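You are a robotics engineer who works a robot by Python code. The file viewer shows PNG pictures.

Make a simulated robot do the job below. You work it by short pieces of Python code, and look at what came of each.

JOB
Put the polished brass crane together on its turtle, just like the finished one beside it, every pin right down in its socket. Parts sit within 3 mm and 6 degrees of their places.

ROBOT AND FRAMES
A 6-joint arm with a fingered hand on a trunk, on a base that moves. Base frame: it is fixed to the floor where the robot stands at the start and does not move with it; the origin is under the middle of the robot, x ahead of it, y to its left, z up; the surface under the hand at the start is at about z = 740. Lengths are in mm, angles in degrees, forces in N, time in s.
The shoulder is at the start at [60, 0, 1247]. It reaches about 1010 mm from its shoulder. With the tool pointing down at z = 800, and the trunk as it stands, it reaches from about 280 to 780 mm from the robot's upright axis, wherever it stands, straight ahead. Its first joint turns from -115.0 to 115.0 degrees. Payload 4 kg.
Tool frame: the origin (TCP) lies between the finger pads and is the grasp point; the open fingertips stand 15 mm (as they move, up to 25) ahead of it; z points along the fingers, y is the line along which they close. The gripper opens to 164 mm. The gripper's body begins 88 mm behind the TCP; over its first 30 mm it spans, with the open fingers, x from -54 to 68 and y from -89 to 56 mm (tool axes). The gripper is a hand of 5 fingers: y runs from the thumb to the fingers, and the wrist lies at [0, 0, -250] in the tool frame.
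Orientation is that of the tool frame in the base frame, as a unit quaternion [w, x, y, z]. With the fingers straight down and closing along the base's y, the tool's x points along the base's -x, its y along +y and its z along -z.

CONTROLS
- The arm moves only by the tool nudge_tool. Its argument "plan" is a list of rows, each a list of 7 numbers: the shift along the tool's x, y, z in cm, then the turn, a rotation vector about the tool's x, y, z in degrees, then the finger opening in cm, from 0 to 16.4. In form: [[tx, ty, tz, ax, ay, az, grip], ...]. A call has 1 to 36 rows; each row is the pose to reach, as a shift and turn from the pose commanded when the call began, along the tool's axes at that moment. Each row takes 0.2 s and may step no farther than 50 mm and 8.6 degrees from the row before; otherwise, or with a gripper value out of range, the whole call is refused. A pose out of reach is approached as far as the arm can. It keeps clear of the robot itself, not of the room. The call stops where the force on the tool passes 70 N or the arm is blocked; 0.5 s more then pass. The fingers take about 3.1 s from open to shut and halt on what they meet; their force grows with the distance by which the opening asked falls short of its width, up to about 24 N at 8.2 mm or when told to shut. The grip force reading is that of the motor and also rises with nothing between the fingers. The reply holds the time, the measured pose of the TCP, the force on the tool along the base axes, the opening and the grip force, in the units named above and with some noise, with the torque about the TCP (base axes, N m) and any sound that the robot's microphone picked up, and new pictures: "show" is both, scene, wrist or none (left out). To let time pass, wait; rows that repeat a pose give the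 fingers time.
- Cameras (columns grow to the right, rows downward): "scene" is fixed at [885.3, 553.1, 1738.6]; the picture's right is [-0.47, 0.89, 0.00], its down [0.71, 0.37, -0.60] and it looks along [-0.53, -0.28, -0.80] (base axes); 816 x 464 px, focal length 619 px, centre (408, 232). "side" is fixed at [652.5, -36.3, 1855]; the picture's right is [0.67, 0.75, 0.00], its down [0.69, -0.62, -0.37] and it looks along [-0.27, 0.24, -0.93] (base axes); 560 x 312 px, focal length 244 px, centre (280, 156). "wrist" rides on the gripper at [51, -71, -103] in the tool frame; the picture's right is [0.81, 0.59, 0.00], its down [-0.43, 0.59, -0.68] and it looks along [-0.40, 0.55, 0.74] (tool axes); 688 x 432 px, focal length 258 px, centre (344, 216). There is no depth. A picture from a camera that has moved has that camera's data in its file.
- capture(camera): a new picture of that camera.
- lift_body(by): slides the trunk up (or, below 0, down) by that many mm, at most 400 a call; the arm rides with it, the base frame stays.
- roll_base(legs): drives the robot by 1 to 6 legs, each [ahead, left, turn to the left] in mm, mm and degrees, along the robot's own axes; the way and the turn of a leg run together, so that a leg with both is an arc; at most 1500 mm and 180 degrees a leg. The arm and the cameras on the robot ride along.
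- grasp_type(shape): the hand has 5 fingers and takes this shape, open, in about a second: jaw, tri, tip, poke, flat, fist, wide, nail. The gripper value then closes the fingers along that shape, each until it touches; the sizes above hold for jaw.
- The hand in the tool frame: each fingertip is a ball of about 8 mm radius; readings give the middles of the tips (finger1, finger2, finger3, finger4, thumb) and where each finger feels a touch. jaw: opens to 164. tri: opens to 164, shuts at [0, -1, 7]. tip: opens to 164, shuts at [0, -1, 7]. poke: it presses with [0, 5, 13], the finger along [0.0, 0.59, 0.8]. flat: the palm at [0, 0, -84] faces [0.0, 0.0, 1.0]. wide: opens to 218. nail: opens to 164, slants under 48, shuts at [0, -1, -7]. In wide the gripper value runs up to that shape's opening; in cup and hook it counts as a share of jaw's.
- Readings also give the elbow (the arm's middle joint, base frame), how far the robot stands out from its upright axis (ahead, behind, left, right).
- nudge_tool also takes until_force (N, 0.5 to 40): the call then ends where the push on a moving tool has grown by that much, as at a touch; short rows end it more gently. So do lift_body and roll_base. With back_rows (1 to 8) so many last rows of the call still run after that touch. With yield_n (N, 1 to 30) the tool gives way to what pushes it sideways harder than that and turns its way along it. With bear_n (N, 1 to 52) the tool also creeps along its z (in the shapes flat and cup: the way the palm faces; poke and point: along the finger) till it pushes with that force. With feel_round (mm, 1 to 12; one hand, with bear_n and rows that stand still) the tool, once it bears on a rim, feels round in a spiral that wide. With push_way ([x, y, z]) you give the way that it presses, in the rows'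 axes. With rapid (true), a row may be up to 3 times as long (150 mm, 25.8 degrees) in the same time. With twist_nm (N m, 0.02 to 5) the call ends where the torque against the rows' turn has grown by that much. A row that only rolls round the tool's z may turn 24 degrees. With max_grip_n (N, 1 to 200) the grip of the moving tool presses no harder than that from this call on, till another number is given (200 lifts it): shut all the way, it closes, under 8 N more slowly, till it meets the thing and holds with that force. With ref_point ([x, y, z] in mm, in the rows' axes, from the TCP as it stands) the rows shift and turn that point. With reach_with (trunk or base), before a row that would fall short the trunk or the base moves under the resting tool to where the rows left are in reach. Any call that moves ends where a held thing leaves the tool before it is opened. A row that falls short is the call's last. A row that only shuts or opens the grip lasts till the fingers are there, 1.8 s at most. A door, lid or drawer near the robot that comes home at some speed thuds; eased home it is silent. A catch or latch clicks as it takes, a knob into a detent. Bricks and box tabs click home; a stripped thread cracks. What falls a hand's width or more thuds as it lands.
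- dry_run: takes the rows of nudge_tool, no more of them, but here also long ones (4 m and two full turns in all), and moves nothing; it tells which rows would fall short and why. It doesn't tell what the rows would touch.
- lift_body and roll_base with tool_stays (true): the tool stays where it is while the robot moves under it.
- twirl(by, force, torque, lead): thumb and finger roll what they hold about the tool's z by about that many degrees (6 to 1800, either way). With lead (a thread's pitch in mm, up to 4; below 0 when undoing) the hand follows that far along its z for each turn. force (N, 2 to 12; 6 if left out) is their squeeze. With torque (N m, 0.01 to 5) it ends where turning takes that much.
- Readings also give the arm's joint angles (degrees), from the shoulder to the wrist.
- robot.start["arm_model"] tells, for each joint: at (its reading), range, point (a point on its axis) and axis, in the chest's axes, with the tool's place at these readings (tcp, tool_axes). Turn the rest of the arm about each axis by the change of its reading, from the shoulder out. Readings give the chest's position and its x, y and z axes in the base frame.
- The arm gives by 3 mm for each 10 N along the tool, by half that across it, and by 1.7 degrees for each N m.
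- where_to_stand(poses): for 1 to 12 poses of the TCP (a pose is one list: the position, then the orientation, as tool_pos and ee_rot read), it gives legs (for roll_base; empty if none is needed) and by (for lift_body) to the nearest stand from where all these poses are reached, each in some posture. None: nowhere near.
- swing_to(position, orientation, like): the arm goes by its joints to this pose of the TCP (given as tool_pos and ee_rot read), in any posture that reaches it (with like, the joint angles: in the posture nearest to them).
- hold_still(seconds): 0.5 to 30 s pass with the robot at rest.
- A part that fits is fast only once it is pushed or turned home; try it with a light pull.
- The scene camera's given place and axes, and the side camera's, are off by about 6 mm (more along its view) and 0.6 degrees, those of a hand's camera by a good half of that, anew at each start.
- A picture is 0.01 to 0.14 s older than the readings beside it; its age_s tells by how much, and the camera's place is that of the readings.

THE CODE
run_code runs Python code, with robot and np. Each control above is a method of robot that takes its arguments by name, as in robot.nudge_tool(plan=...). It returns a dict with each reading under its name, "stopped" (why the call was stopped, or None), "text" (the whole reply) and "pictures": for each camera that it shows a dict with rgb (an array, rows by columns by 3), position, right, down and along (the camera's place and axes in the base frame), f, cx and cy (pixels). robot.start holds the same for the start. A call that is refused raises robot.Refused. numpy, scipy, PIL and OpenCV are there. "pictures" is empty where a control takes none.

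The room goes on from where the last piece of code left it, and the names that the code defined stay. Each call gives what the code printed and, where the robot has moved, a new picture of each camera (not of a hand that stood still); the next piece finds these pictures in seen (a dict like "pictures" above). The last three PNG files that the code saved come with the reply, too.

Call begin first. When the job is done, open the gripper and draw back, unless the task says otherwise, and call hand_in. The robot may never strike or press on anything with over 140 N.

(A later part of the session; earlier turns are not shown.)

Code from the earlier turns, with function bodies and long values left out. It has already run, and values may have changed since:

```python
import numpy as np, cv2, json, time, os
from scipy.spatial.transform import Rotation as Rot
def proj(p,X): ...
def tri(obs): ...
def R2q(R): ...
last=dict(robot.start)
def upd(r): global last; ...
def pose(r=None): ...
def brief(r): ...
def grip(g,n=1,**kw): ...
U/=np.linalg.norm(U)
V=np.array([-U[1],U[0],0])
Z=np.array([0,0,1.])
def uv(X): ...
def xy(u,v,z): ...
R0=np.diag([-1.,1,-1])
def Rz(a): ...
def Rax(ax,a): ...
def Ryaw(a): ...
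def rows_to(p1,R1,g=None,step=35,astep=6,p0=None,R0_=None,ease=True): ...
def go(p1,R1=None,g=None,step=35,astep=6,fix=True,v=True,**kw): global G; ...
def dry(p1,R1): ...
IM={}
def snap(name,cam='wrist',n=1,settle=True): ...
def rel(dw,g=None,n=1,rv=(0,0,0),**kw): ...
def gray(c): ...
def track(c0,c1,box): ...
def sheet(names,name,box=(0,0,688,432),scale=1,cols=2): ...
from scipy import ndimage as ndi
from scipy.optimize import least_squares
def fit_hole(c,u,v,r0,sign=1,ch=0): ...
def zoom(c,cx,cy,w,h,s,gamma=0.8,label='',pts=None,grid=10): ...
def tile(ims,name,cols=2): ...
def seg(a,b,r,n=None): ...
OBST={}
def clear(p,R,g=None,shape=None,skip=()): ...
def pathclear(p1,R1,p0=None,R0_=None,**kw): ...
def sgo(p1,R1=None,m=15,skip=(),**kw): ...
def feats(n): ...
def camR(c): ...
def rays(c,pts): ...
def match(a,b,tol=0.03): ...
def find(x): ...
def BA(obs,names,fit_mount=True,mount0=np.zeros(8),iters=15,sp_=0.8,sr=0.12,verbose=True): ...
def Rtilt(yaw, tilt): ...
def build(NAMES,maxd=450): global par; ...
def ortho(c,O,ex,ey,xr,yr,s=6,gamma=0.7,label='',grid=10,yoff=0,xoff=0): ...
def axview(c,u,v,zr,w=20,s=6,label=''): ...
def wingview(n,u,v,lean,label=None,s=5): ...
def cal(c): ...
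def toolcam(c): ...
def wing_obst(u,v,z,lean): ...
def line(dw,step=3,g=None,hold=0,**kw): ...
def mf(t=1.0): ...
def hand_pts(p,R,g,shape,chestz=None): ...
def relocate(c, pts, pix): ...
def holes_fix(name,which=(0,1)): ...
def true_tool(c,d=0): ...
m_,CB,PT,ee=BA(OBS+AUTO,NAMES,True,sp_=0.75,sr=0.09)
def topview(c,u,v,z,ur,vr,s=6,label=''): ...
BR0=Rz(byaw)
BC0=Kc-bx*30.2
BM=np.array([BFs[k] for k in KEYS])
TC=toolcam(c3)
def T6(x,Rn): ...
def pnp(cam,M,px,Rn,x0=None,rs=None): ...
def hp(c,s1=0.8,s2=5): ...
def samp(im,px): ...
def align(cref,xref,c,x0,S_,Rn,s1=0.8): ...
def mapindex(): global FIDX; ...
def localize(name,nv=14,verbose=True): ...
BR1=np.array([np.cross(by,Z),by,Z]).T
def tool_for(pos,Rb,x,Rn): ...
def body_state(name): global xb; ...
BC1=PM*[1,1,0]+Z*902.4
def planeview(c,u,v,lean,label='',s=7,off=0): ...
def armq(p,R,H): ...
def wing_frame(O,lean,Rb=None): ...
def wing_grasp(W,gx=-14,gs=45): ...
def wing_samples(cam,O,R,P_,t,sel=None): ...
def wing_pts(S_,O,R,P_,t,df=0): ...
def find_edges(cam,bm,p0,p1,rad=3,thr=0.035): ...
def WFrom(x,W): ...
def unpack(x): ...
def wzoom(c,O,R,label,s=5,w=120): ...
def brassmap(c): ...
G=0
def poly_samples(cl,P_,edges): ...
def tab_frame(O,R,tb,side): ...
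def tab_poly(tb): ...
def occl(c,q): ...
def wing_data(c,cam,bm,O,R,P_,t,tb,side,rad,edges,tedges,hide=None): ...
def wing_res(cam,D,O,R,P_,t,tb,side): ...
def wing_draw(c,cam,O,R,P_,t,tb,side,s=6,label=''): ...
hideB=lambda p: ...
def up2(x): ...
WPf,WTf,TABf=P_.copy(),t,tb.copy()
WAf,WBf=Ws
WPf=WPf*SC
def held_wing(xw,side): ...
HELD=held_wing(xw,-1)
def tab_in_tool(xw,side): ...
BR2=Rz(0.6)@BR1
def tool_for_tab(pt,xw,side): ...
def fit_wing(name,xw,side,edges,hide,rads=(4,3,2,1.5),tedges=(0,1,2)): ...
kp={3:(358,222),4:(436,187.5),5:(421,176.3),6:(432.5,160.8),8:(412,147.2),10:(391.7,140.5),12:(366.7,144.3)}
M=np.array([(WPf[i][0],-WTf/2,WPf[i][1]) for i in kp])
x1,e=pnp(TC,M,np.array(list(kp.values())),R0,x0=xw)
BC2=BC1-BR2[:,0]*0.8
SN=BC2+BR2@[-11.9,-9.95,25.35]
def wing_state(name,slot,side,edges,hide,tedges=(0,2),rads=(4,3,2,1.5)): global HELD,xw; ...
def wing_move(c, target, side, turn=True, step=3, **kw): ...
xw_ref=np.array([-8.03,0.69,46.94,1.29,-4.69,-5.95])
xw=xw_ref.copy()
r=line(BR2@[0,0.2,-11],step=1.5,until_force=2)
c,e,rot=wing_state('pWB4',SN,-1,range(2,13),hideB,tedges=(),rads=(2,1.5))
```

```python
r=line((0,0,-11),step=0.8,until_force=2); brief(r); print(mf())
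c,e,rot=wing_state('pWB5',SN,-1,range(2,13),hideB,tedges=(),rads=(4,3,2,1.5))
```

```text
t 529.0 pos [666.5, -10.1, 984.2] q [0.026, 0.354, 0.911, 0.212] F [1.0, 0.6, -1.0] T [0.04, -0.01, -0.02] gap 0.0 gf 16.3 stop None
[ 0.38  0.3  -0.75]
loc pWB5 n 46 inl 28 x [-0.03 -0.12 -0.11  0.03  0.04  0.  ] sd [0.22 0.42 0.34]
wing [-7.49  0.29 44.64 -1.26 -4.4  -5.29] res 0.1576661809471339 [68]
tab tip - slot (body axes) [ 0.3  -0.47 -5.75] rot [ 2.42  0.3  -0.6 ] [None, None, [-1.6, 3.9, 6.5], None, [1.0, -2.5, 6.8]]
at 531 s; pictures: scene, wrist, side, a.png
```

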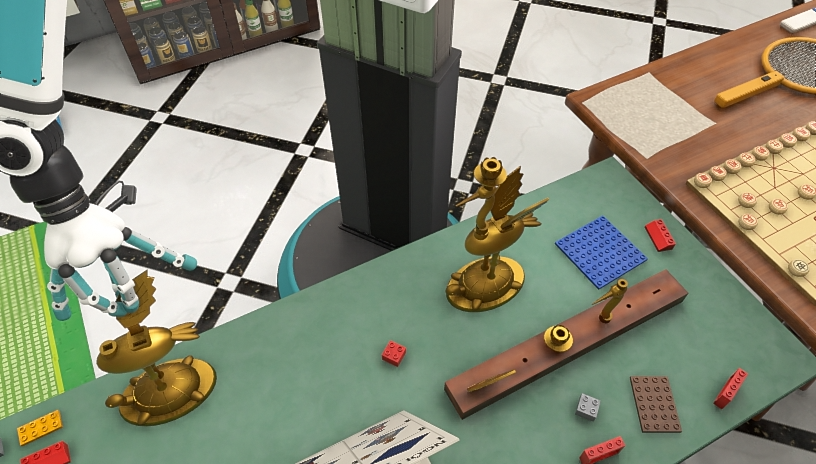

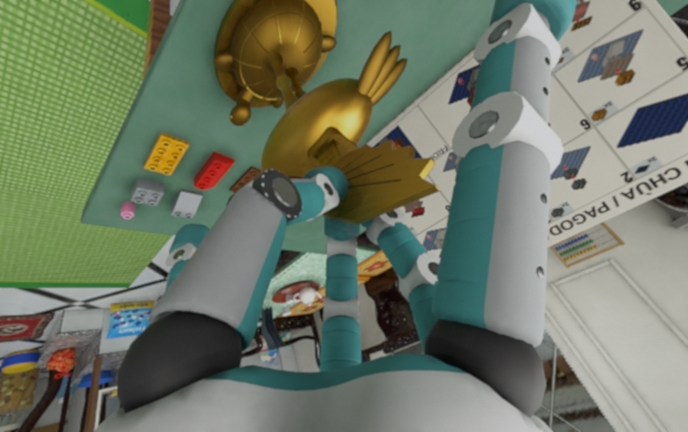

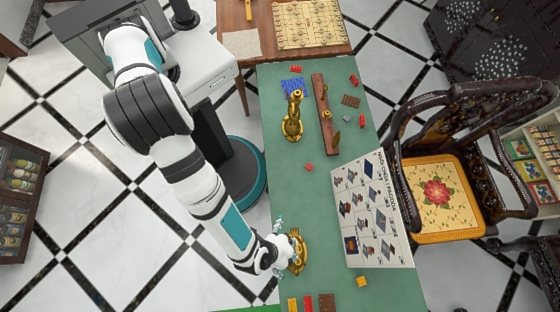

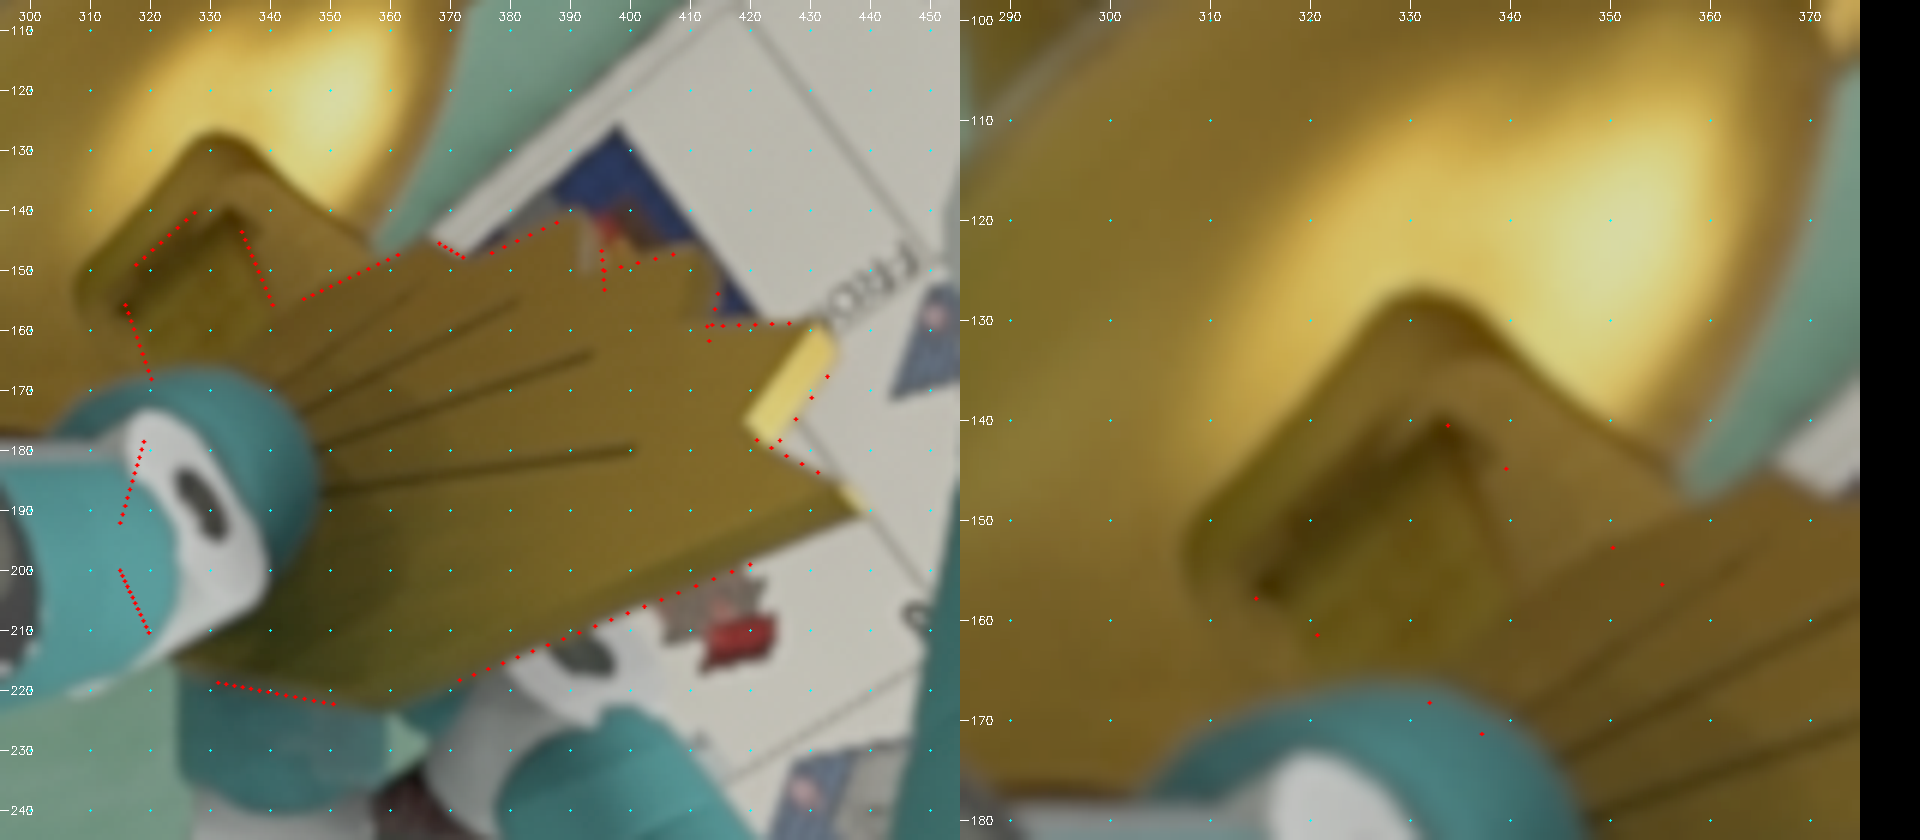

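```python
r=line(BR2@[0,0.8,-18],step=0.8,until_force=3); brief(r); print(mf())
c,e,rot=wing_state('pWB6',SN,-1,range(2,12),hideB,tedges=(),rads=(4,3,2,1.5))
```

```text
STOP: stopped in row 23: the force on the tool changed by as much as was asked; the commanded pose now lies on the row's line, as far along as the tool got
t 535.8 pos [666.3, -10.2, 967.5] q [0.026, 0.354, 0.911, 0.212] F [0.3, -0.1, 1.1] T [0.02, 0.02, 0.02] gap 0.0 gf 16.3 stop stopped in row 23: the force on the tool changed by as much as was asked; the commanded pose now lies on the row's line, as far along as the tool got
[ 0.04 -0.15  0.33]
loc pWB6 n 63 inl 40 x [ 0.13 -0.05  0.44  0.09  0.03  0.04] sd [0.19 0.32 0.32]
wing [-8.06 -0.01 45.17  0.18 -4.89 -6.05] res 0.1521445890930901 [61]
tab tip - slot (body axes) [  0.8    0.29 -23.21] rot [ 1.05 -0.34 -0.04] [None, None, [-1.8, 3.7, 6.8], None, [0.3, -2.7, 6.1]]
at 537 s; pictures: scene, wrist, side, a.png
```

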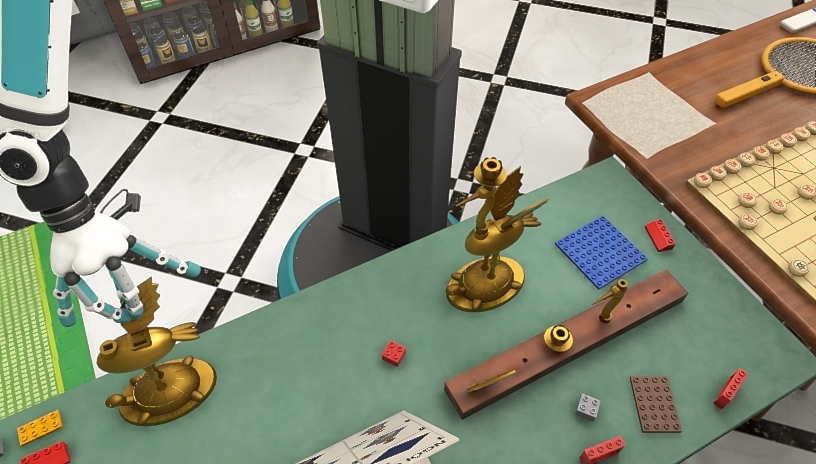

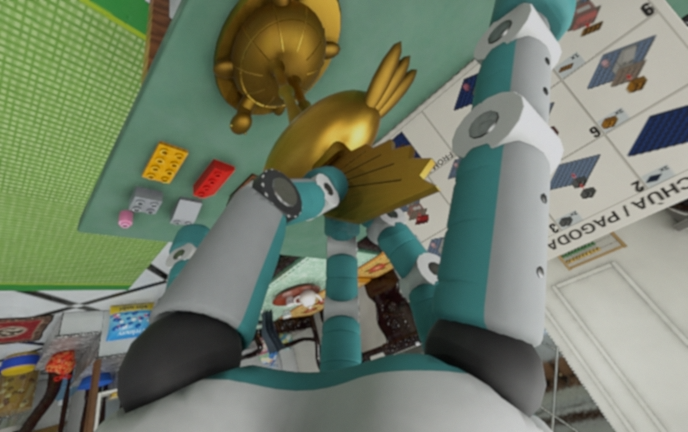

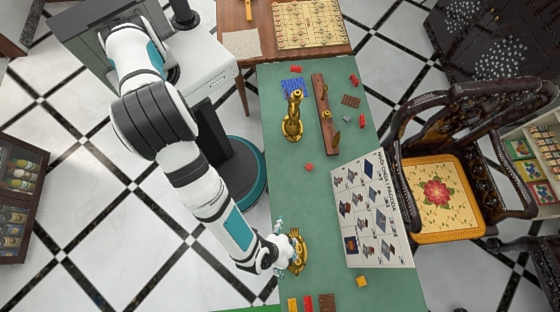

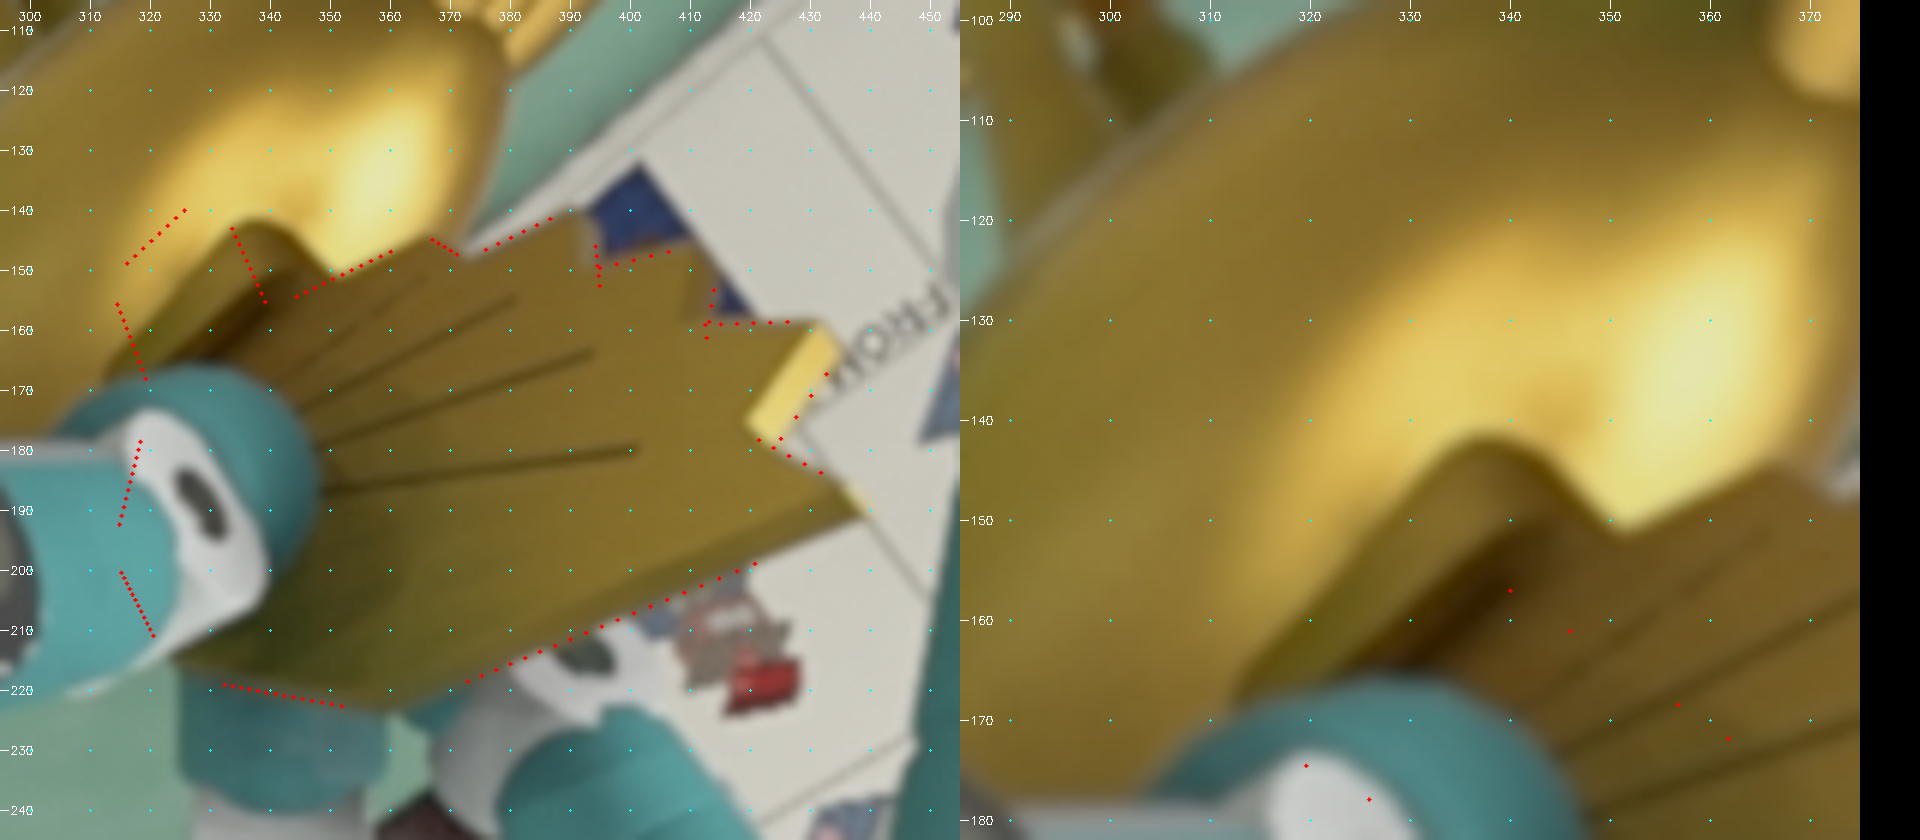

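```python
G=12; grip(12,2); G=30; r=grip(30,2); HELD=None; brief(r)
p,R=pose(); r=line(-R[:,2]*75,step=5,until_force=3); brief(r)
snap('vWB0',n=3); c=localize('vWB0')
def wing_at(slot,side,dz=-1.0): 
    Rw=BR2@Rax([0,1,0],-TABf[4])@Rax([1,0,0],-side*TABf[3]); return slot+Z*dz+BR2@[0.26,0,0],Rw
Wn=wing_at(SN,-1)
def wobst(W): 
    O,R=W; f=lambda a:O+R@[a[0],0,a[1]]
    return np.vstack([seg(f(a),f(b),2.5) for a,b in zip(WPf[:-1],WPf[1:])]+[seg(f((0,0)),f(WPf[i]),2.5) for i in (3,4,8)])
OBST['wN']=wobst(Wn); P_,t=WPf,WTf
tile([wzoom(c,*Wn,'',s=7,w=150)],'a.png',cols=1)
for lean in [24,18,14]:
    O,Rw=WAf; Rt=Rax(U,24-lean)@Rw@R0; p=O+Rw@[-6,0,39]-Rt@[0,0,7]
    print(lean,[(H,armq(p,Rt,H),armq(p+Z*35,Rt,H)) for H in (1330,1290,1250)])
```

```text
t 540.7 pos [667.6, -10.6, 967.8] q [0.026, 0.354, 0.911, 0.212] F [0.4, -0.1, 0.9] T [0.03, -0.01, 0.01] gap 30.6 gf 0.0 stop None
t 544.3 pos [649.5, -38.6, 1036.0] q [0.026, 0.354, 0.911, 0.212] F [0.0, -0.3, 0.4] T [0.01, 0.0, -0.01] gap 30.6 gf 0.0 stop None
loc vWB0 n 40 inl 25 x [ 0.95 -0.53 -0.11  0.05 -0.12  0.05] sd [0.27 0.46 0.45]
24 [(1330, (np.float64(784.980814140932), None), (np.float64(772.9391701099008), None)), (1290, (np.float64(771.3332434309623), None), (np.float64(760.9172455284147), None)), (1250, (760, np.float64(94.8)), (751, np.float64(91.9)))]
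18 [(1330, (758, np.float64(81.8)), (746, np.float64(78.4))), (1290, (745, np.float64(78.2)), (734, np.float64(77.7))), (1250, (733, np.float64(77.7)), (724, np.float64(78.3)))]
14 [(1330, (740, np.float64(69.9)), (728, np.float64(69.2))), (1290, (727, np.float64(69.2)), (716, np.float64(69.6))), (1250, (715, np.float64(69.7)), (706, np.float64(70.7)))]
at 545 s; pictures: scene, wrist, side, a.png
```

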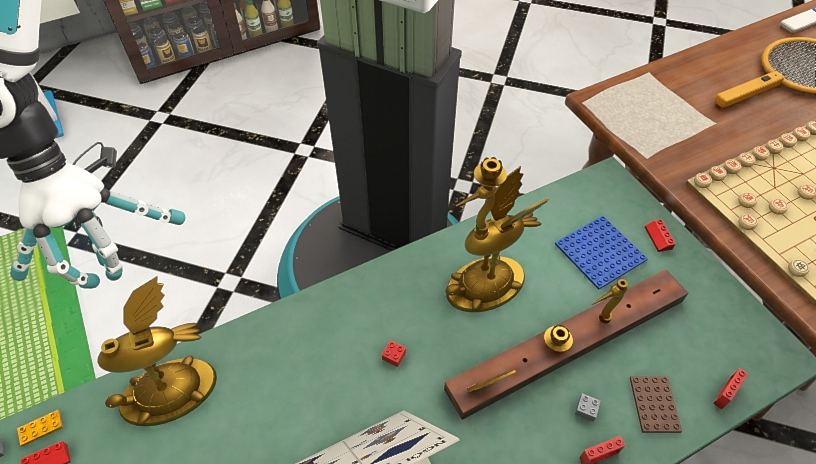

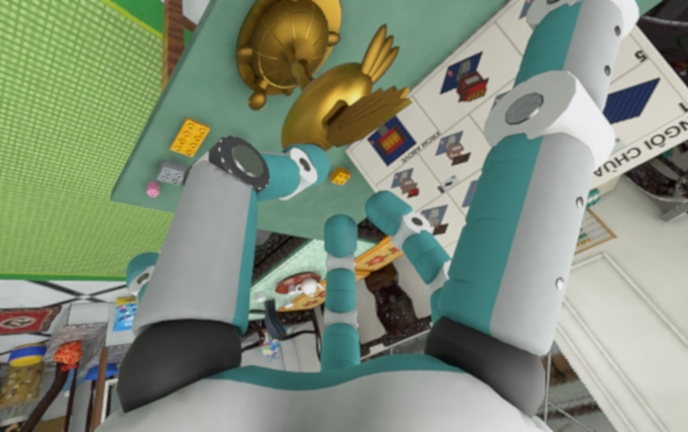

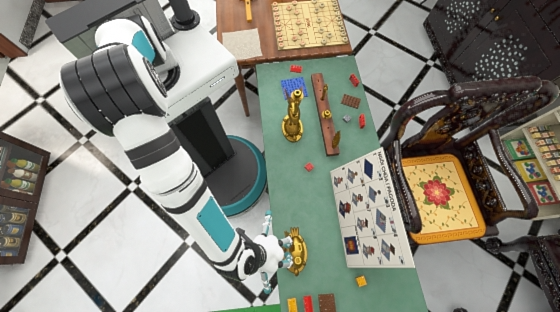

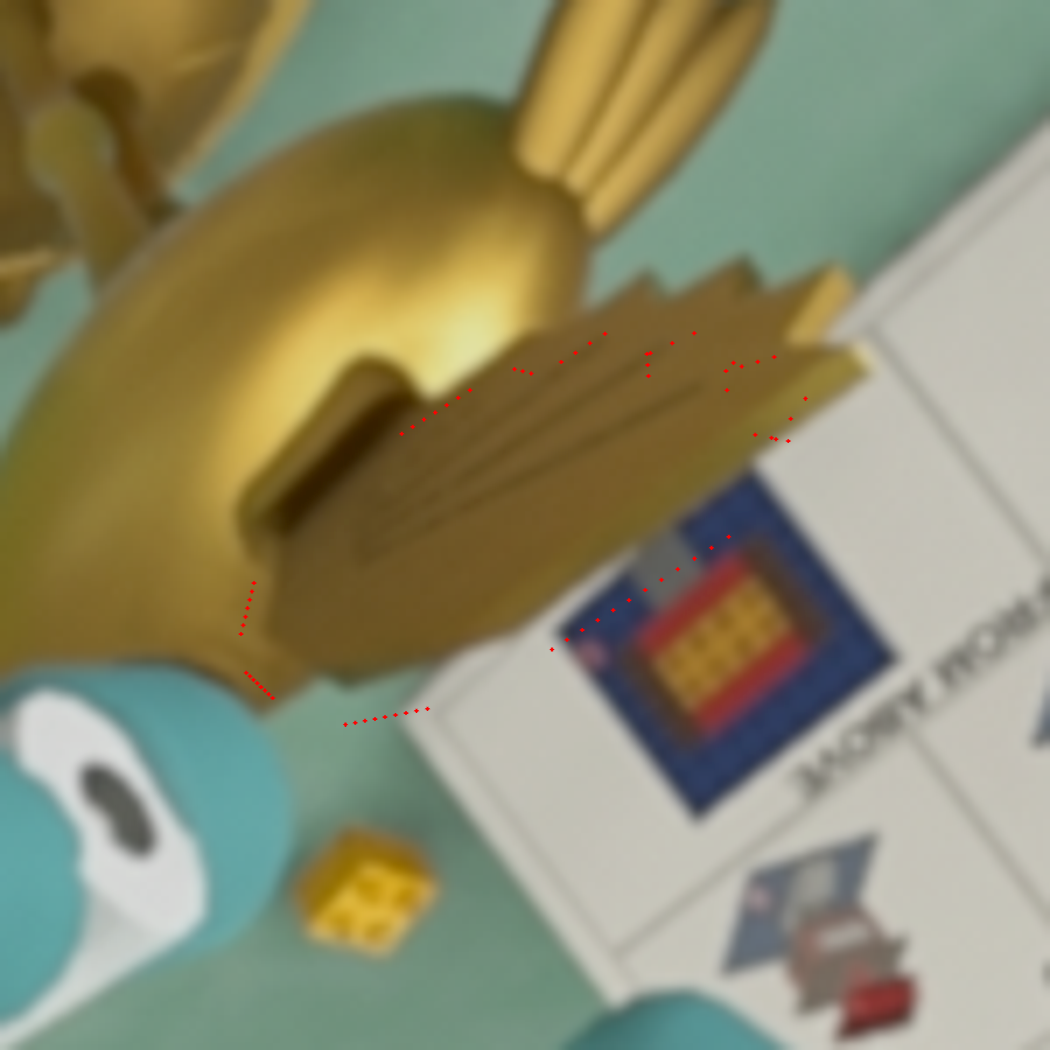

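```python
sgo(BC1+Z*190-V*20,Ryaw(-38),astep=5)
r=upd(robot.grasp_type(shape='jaw')); G=100; grip(100,3)
names=[]
for i,(yaw,off,z) in enumerate([(-90,0,135),(-150,-10,135),(-218,-10,135)]):
    R=Ryaw(yaw); look=R@np.array([-0.588,0.809,0])
    sgo(BC1+Z*z+look*off-U*10,R,astep=8,m=10); snap(f'C{i}',n=3); names.append(f'C{i}')
CL={n:localize(n) for n in names}
def wpts(c,W): return proj(c,wing_pts(poly_samples(W[1].T@(c['position']-W[0]),WPf,range(13)),*W,WPf,WTf))
tile([zoom(CL[n],330,125,160,140,5,pts=np.vstack([proj(CL[n],BC2+BM@BR2.T),wpts(CL[n],Wn)]),label=n) for n in names],'a.png',cols=2)
```

```text
at uv [ 571.57  383.34 1092.4 ] err [2.28 1.75 0.  ] ang 0.18 F [0.3, -0.4, 0.5] gap 30.6 J [1.3, 51.4, 0.0, 80.8, 0.0, 47.7, -53.3]
at uv [ 559.74  402.04 1037.8 ] err [0.04 1.72 0.4 ] ang 0.36 F [0.3, 0.2, -0.6] gap 99.9 J [-0.5, 57.5, 0.0, 78.7, 0.6, 43.8, 0.3]
at uv [ 555.79  408.06 1036.8 ] err [-0.81 -1.02 -0.6 ] ang 0.48 F [0.5, 0.5, 0.4] gap 99.9 J [-1.5, 57.9, 0.0, 77.9, 0.0, 44.4, 61.3]
at uv [ 567.67  409.03 1035.4 ] err [ 0.92  0.17 -2.  ] ang 0.40 F [0.3, -0.3, 0.7] gap 99.9 J [-1.0, 58.9, 0.0, 75.9, -0.3, 44.9, 129.3]
loc C0 n 116 inl 67 x [-0.18  1.29  0.4  -0.07 -0.02  0.03] sd [0.3  0.28 0.31]
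loc C1 n 94 inl 39 x [-0.2  -0.14  0.03 -0.06  0.07 -0.08] sd [0.6  0.54 0.64]
loc C2 n 33 inl 19 x [-0.31 -0.43  0.13 -0.05  0.03 -0.02] sd [0.37 0.57 0.4 ]
at 558 s; pictures: scene, wrist, side, a.png
```

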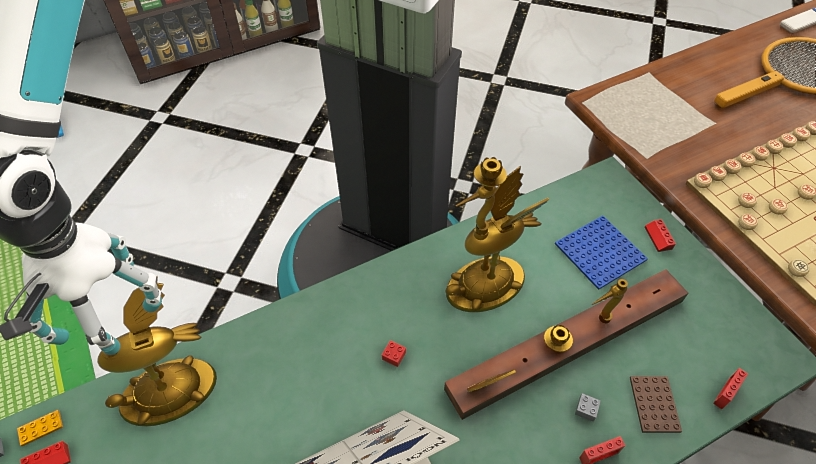

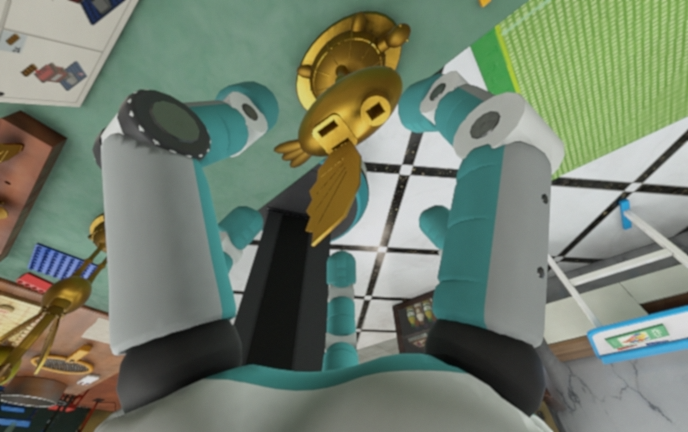

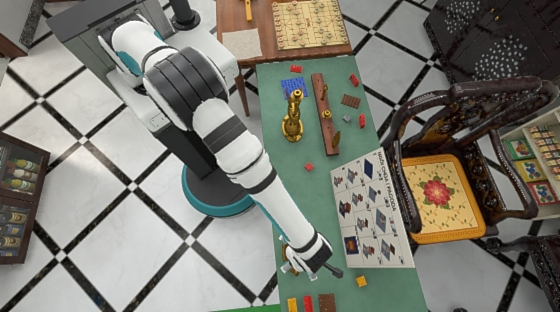

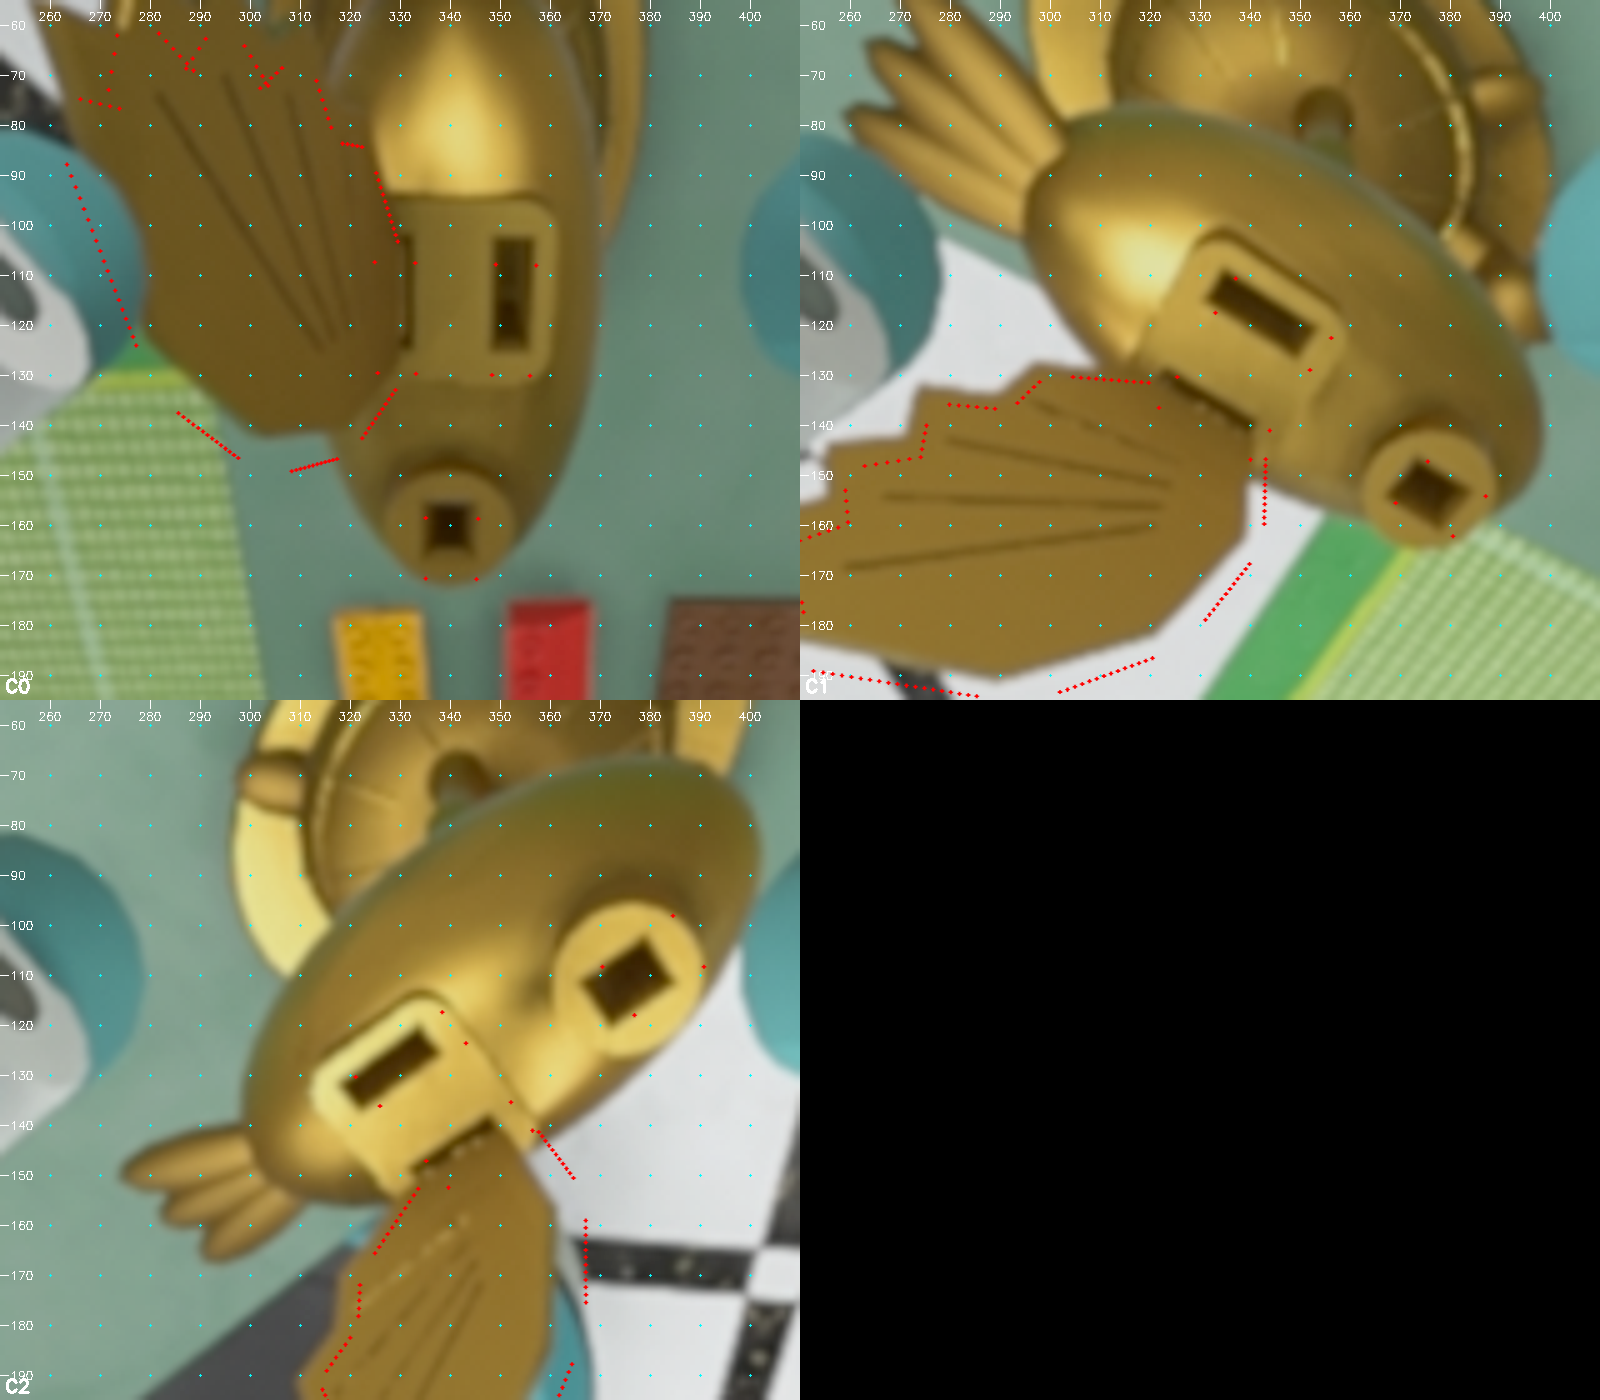

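```python
BP=np.array([55.5,27.5,26.5,0,0, 11.5, -27,3.2,17.5,6])  # a,b,c,cx,cz, boss r, pad x0,x1,half y,corner r
def body_curves(cl,bp):
    # points and next points (tangent) in the body frame, for a camera at cl
    out=[]; ax=bp[:3]; c0=np.array([bp[3],0,bp[4]]); q=(cl-c0)/ax; d=np.linalg.norm(q); n=q/d; e1=np.cross(n,[0.3,0.1,1]); e1/=np.linalg.norm(e1); e2=np.cross(n,e1)
    def ell(t): return c0+ax*(n/d+np.sqrt(1-1/d**2)*(np.cos(t)[:,None]*e1+np.sin(t)[:,None]*e2))
    t=np.linspace(0,2*np.pi,70,endpoint=False); out.append((ell(t),ell(t+0.01)))
    t=np.linspace(0,2*np.pi,28,endpoint=False); f=lambda t:np.c_[30.2+bp[5]*np.cos(t),bp[5]*np.sin(t),np.full(len(t),29.25)]; out.append((f(t),f(t+0.01)))
    A=[];B=[];r=bp[9]
    for (x0,y0,x1,y1) in [(bp[6]+r,-bp[8],bp[7]-r,-bp[8]),(bp[6]+r,bp[8],bp[7]-r,bp[8]),(bp[6],r-bp[8],bp[6],bp[8]-r),(bp[7],r-bp[8],bp[7],bp[8]-r)]:
        for s_ in np.linspace(0,1,7): A.append((x0+(x1-x0)*s_,y0+(y1-y0)*s_,25.35)); B.append((x0+(x1-x0)*(s_+0.01),y0+(y1-y0)*(s_+0.01),25.35))
    out.append((np.array(A),np.array(B))); A=[];B=[]
    for k in range(3):
        Q=BM[4*k:4*k+4]
        for i in range(4):
            a,b=Q[i],Q[(i+1)%4]; nn_=np.cross(b-a,Z); 
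            if (cl-a)@nn_<0: continue   # only the rims nearest the camera, where the dark hole shows
            for s_ in np.linspace(0.25,0.75,max(2,int(np.linalg.norm(b-a)/3))): A.append(a+(b-a)*s_); B.append(a+(b-a)*(s_+0.01))
    out.append((np.array(A).reshape(-1,3),np.array(B).reshape(-1,3))); return out
def color_edges(c,p0,p1,rad,thr):
    if '_sm' not in c or c['_smid']!=id(c['rgb']): c['_sm']=[ndi.spline_filter(ndi.gaussian_filter(c['rgb'][...,k].astype(float),0.5)) for k in range(3)]; c['_smid']=id(c['rgb'])
    tg=p1-p0; tg/=np.linalg.norm(tg,axis=1,keepdims=True); n=np.c_[tg[:,1],-tg[:,0]]; rs=np.arange(-rad,rad+0.01,0.1); Q=p0[:,None]+rs[None,:,None]*n[:,None]
    g=np.sqrt(sum(np.gradient(ndi.map_coordinates(im,[Q[...,1]-0.5,Q[...,0]-0.5],order=3,prefilter=False,mode='nearest'),axis=1)**2 for im in c['_sm']))*10
    k=g.argmax(1); ok=(g.max(1)>thr)&(k>0)&(k<len(rs)-1)&(p0[:,1]>2); return Q[np.arange(len(k)),k],n,ok
def bodypose(x,B): return B[0]+B[1]@x[:3],B[1]@Rot.from_rotvec(x[3:6],degrees=True).as_matrix()
def fit_body(cams,B,x0=np.zeros(6),sig=(4,2,1,1.5,3,2),rads=(5,4,3,2,1.5),shape=False,camsig=0.3,hide=None):
    nb=len(BP); y=np.r_[x0,np.zeros(nb),np.zeros(3*len(cams))]
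    for rad in rads:
        O,R=bodypose(y,B); D=[]
        for i,c in enumerate(cams):
            cl=R.T@(c['position']-O); cv=body_curves(cl,BP+y[6:6+nb]); sh=y[6+nb+3*i:9+nb+3*i]
            A=np.vstack([a for a,b in cv]); Bn=np.vstack([b for a,b in cv]); p0=proj(c,O-sh+A@R.T); q,n,ok=color_edges(c,p0,proj(c,O-sh+Bn@R.T),rad,10)
            if hide is not None: ok&=~hide(p0)
            D.append((cl,q[ok],n[ok],ok))
        def f(y):
            O,R=bodypose(y,B); r=[]
            for i,(c,(cl,q,n,ok)) in enumerate(zip(cams,D)):
                A=np.vstack([a for a,b in body_curves(cl,BP+y[6:6+nb])])[ok]; e=((proj(c,O-y[6+nb+3*i:9+nb+3*i]+A@R.T)-q)*n).sum(1)/0.35; r.append(np.sign(e)*np.sqrt(2*np.log1p(e**2/2)))
            return np.concatenate(r+[(y[:6]-x0)/np.array(sig),y[6:6+nb]/(1.0 if shape else 0.01),y[6+nb:]/camsig])
        s=least_squares(f,y); y=s.x
    return y[:6],BP+y[6:6+nb],np.median(np.abs(s.fun))*0.35
def body_pts(c,O,R): return proj(c,O+np.vstack([a for a,b in body_curves(R.T@(c['position']-O),BP)])@R.T)
x,bp,e=fit_body([CB[n] for n in ['b0','b1','b2','b3','b4']]+[localize('gC0')],(BC0,BR0),sig=(0.2,0.2,0.2,0.2,0.2,0.3),rads=(3,2,1.5,1.5),shape=True); print(x,bp,e); BP=bp
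BNOM=(np.r_[(PT['th0']+PT['th1'])[:2]/2,902.4],BR1)
x,_,e=fit_body([localize(f'B{i}',verbose=False) for i in range(5)],BNOM); print('after release',x,e)
xB,_,e=fit_body([CL[n] for n in names],BNOM,x0=np.array([-3,0,0,0,-2,0.])); print('now',xB,e)
tile([zoom(CL[n],340,125,160,140,5,pts=body_pts(CL[n],*bodypose(xB,BNOM)),label=n) for n in names],'a.png',cols=2)
```

```text
loc gC0 n 48 inl 34 x [-0.68  0.4   0.8  -0.03 -0.08 -0.01] sd [0.36 0.56 0.19]
[ 0.04 -0.06 -0.05  0.04  0.09  0.05] [ 57.29  28.09  28.98   0.22  -3.94  11.91 -27.15   3.08  17.22   6.  ] 0.1857443384664057
after release [-0.5   0.12 -0.33  0.07 -0.14  0.69] 0.2581919321183359
now [-3.3   0.1  -0.16  0.58 -2.29  0.61] 0.23981459494863108
at 558 s; pictures: a.png
```

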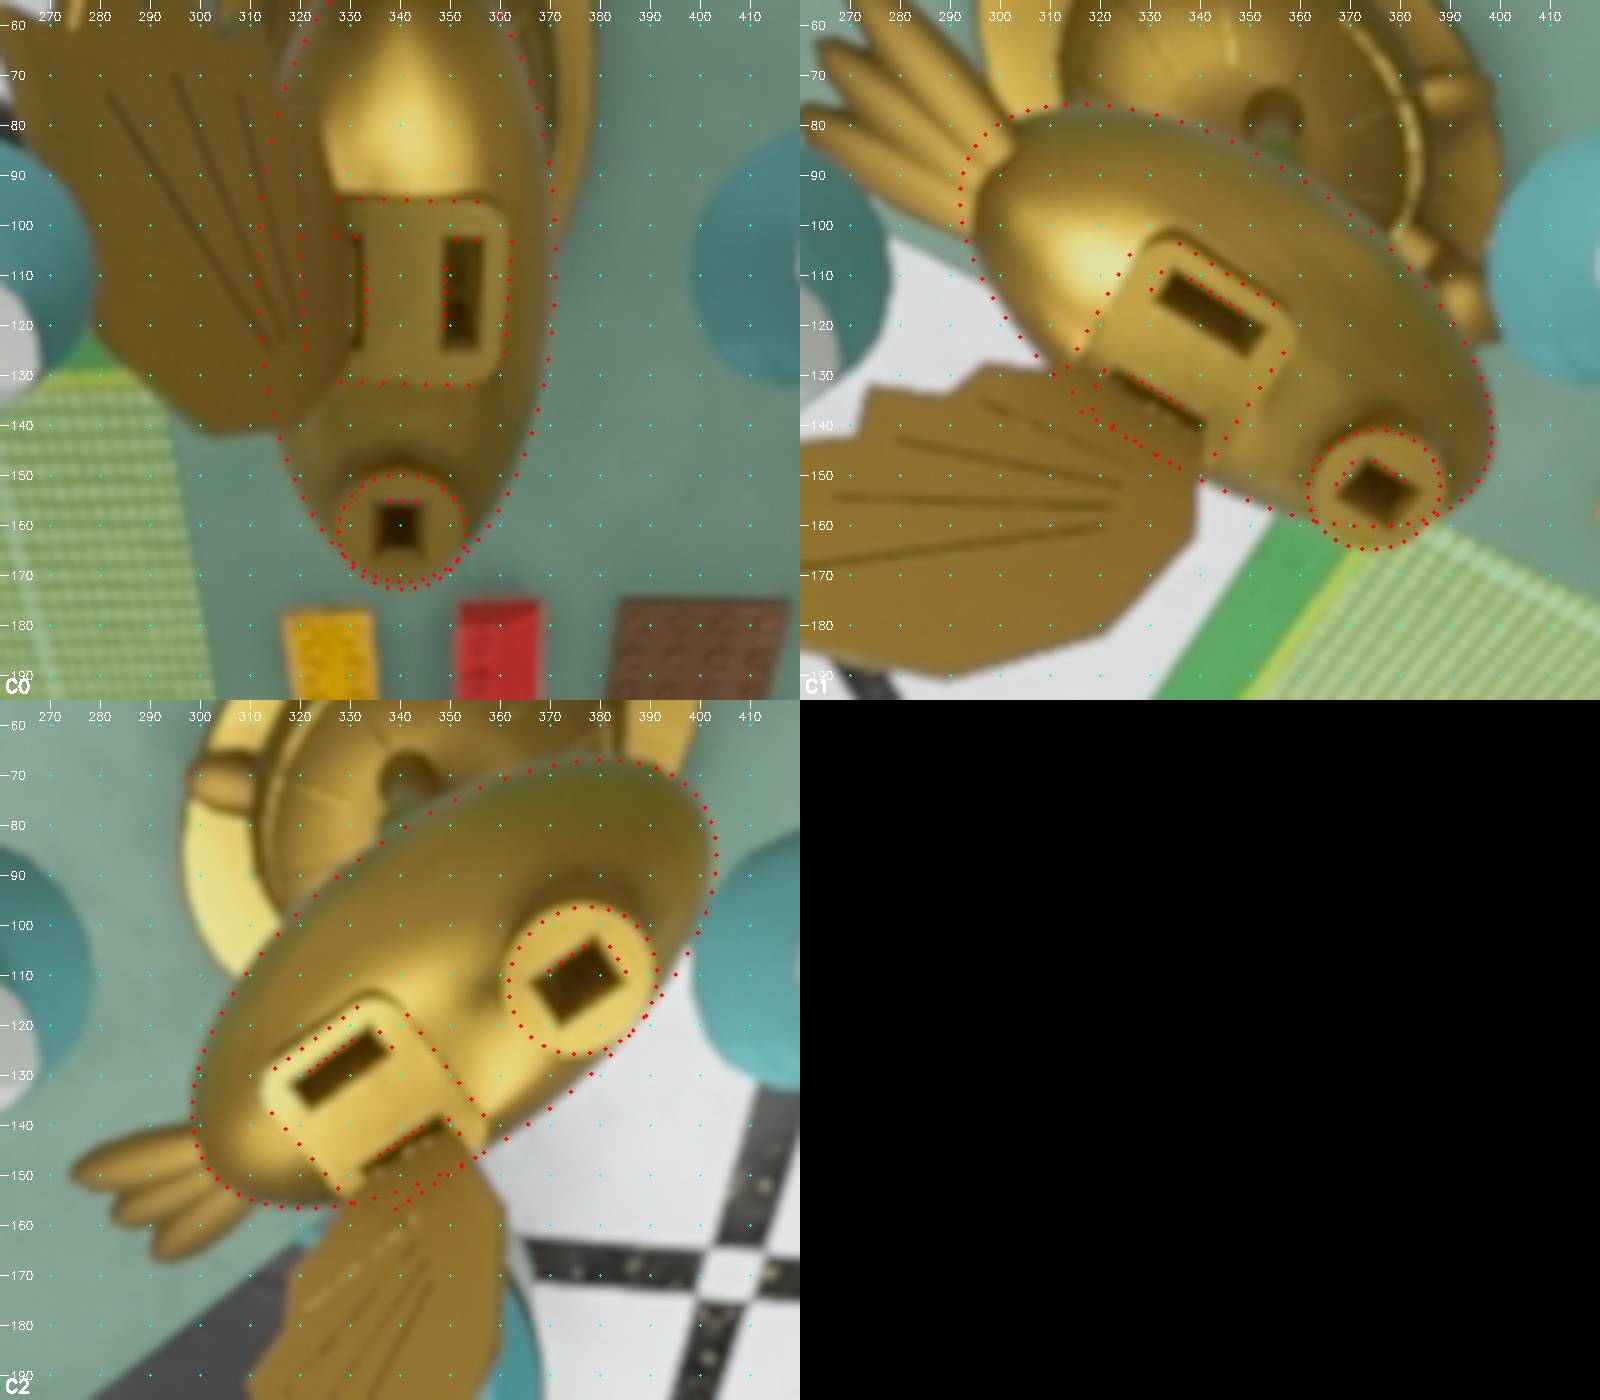

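```python
def wobst2(W):
    return wobst(W)
OBST['wingA']=wobst((WAf[0]-Z*1.0,WAf[1]))
sgo(BC1+Z*210-U*30,Ryaw(-218),m=10); sgo(BC1+Z*220-U*90,Ryaw(-120),astep=8); sgo(xy(330,520,1140),Ryaw(-35),astep=8)
r=upd(robot.grasp_type(shape='tri')); G=40; grip(40,3)
sgo(xy(250,560,1150),m=30)
r=upd(robot.lift_body(by=-110)); brief(r); print(r['chest position'],clear(*pose()))
O,Rw=WAf; gp=O+Rw@[-5,0,38]
def wA(lean,back=0):
    Rt=Rax(U,24-lean)@Rw@R0; return gp+Rw[:,2]*back-Rt@[0,0,7],Rt
for lean,back in [(8,90),(12,50),(17,0),(18,0)]:
    p,R=wA(lean,back); print(lean,back,dry(p,R)[:90].replace('\n',' '),clear(p,R))
p,R=wA(17); print(dry(p+Z*35,R)[:90])
```

```text
at uv [ 540.31  400.19 1114.5 ] err [-0.56 -0.12  2.1 ] ang 0.07 F [-0.5, -0.7, -0.5] gap 99.9 J [-1.6, 47.0, 0.0, 85.3, 0.2, 47.5, 129.5]
at uv [ 480.7   399.82 1121.9 ] err [-0.45 -0.65 -0.5 ] ang 0.30 F [0.1, -0.2, 0.0] gap 99.9 J [-5.3, 40.3, 0.0, 96.3, 0.1, 43.5, 35.2]
at uv [ 330.27  521.79 1141.5 ] err [1.24 1.31 1.5 ] ang 0.45 F [0.0, -0.1, -0.6] gap 99.9 J [-25.0, 37.7, 0.0, 97.7, 0.0, 44.1, -29.7]
at uv [ 250.97  559.26 1150.7 ] err [ 0.37 -1.17  0.7 ] ang 0.36 F [0.8, 0.0, 0.4] gap 39.4 J [-34.0, 36.7, 0.0, 97.8, -0.2, 45.0, -20.5]
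t 574.0 pos [526.9, 314.8, 1041.2] q [0.003, 0.303, 0.953, 0.002] F [1.0, 0.3, 0.7] T [0.0, 0.02, 0.02] gap 39.4 gf 0.0 stop None
[1.5, 3.4, 1286.3] {'ref': 80, 'card': 159, 'neck': 310, 'cup': 309, 'wingA': 242, 'rack': 271, 'leg0': 277, 'turtle': 333, 'leg1': 269, 'body': 202, 'wN': 204, 'table': 284}
8 90 every row is in reach fingertips at the last pose, as now bent (base frame): [[376.0, 546. {'ref': 127, 'card': 33, 'neck': 95, 'cup': 95, 'wingA': 47, 'rack': 114, 'leg0': 425, 'turtle': 408, 'leg1': 413, 'body': 346, 'wN': 393, 'table': 137}
12 50 every row is in reach fingertips at the last pose, as now bent (base frame): [[369.0, 533. {'ref': 104, 'card': 28, 'neck': 86, 'cup': 64, 'wingA': 19, 'rack': 78, 'leg0': 414, 'turtle': 387, 'leg1': 402, 'body': 335, 'wN': 387, 'table': 99}
17 0 every row is in reach fingertips at the last pose, as now bent (base frame): [[359.0, 517. {'ref': 65, 'card': 22, 'neck': 94, 'cup': 33, 'wingA': 10, 'rack': 27, 'leg0': 403, 'turtle': 364, 'leg1': 391, 'body': 328, 'wN': 384, 'table': 52}
18 0 every row is in reach fingertips at the last pose, as now bent (base frame): [[360.0, 517. {'ref': 60, 'card': 22, 'neck': 93, 'cup': 33, 'wingA': 10, 'rack': 26, 'leg0': 403, 'turtle': 365, 'leg1': 392, 'body': 328, 'wN': 384, 'table': 51}
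every row is in reach
fingertips at the last pose, as now bent (base frame): [[359.0, 517.
at 574 s; pictures: scene, wrist, side
```

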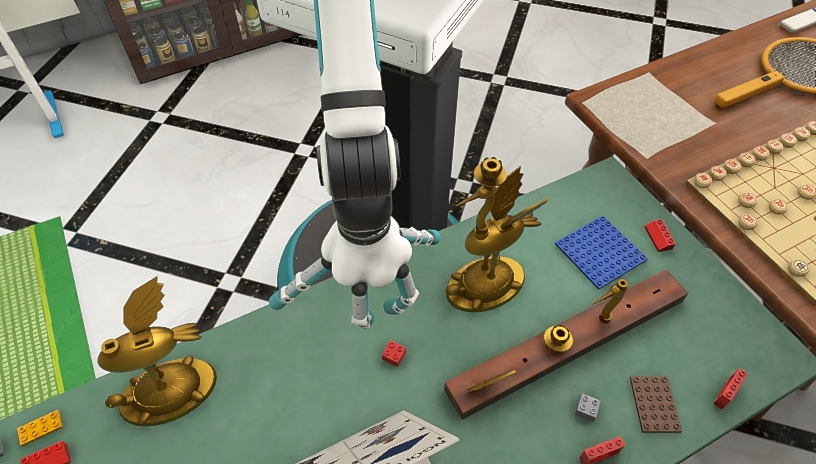

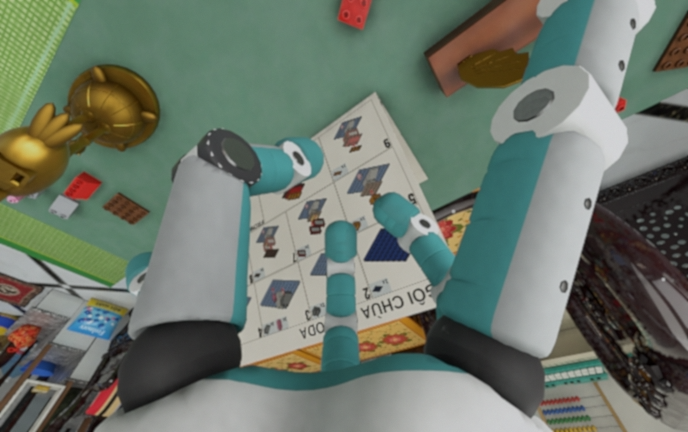

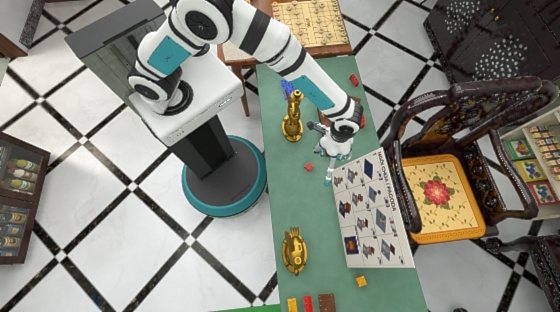

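```python
X,e=tri([(CB['q7'],253,117),(CB['r1'],453,88),(CB['r0'],418,58),(CB['q8'],228,14)]); print(uv(X),e)
XA=uv(np.array([PT[k] for k in PT if k[0]=='a'])); sel=(XA[:,0]>230)&(XA[:,0]<660)&(XA[:,1]>600)&(XA[:,1]<790)&(XA[:,2]>750)&(abs(XA[:,1]-615-(XA[:,2]-742)*0.57)<25)
Q=XA[sel]; s=least_squares(lambda y:y[0]+y[1]*(Q[:,0]-235)+y[2]*(Q[:,2]-742)-Q[:,1],[615,0,0.57],loss='cauchy'); print(len(Q),s.x,np.median(abs(s.fun)),Q[:,0].min())
y=s.x; uc=uv(X)[0]
OBST['card']=np.vstack([seg(xy(u,y[0]+y[1]*(u-235),742),xy(u,y[0]+y[1]*(u-235)+y[2]*265,1007),3) for u in np.arange(uc,660,12)])
for lean,back in [(8,90),(12,50),(17,0)]: print(clear(*wA(lean,back)))
```

```text
[234.61 617.79 744.19] [[-0.0, 0.1], [-0.8, -1.2], [0.4, 1.2], [-0.4, 0.2]]
344 [614.77  -0.01   0.58] 1.0062390963957455 236.4717190048537
{'ref': 127, 'card': 35, 'neck': 95, 'cup': 95, 'wingA': 47, 'rack': 114, 'leg0': 425, 'turtle': 408, 'leg1': 413, 'body': 346, 'wN': 393, 'table': 137}
{'ref': 104, 'card': 30, 'neck': 86, 'cup': 64, 'wingA': 19, 'rack': 78, 'leg0': 414, 'turtle': 387, 'leg1': 402, 'body': 335, 'wN': 387, 'table': 99}
{'ref': 65, 'card': 24, 'neck': 94, 'cup': 33, 'wingA': 10, 'rack': 27, 'leg0': 403, 'turtle': 364, 'leg1': 391, 'body': 328, 'wN': 384, 'table': 52}
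at 574 s; pictures: none, as the robot has not moved
```

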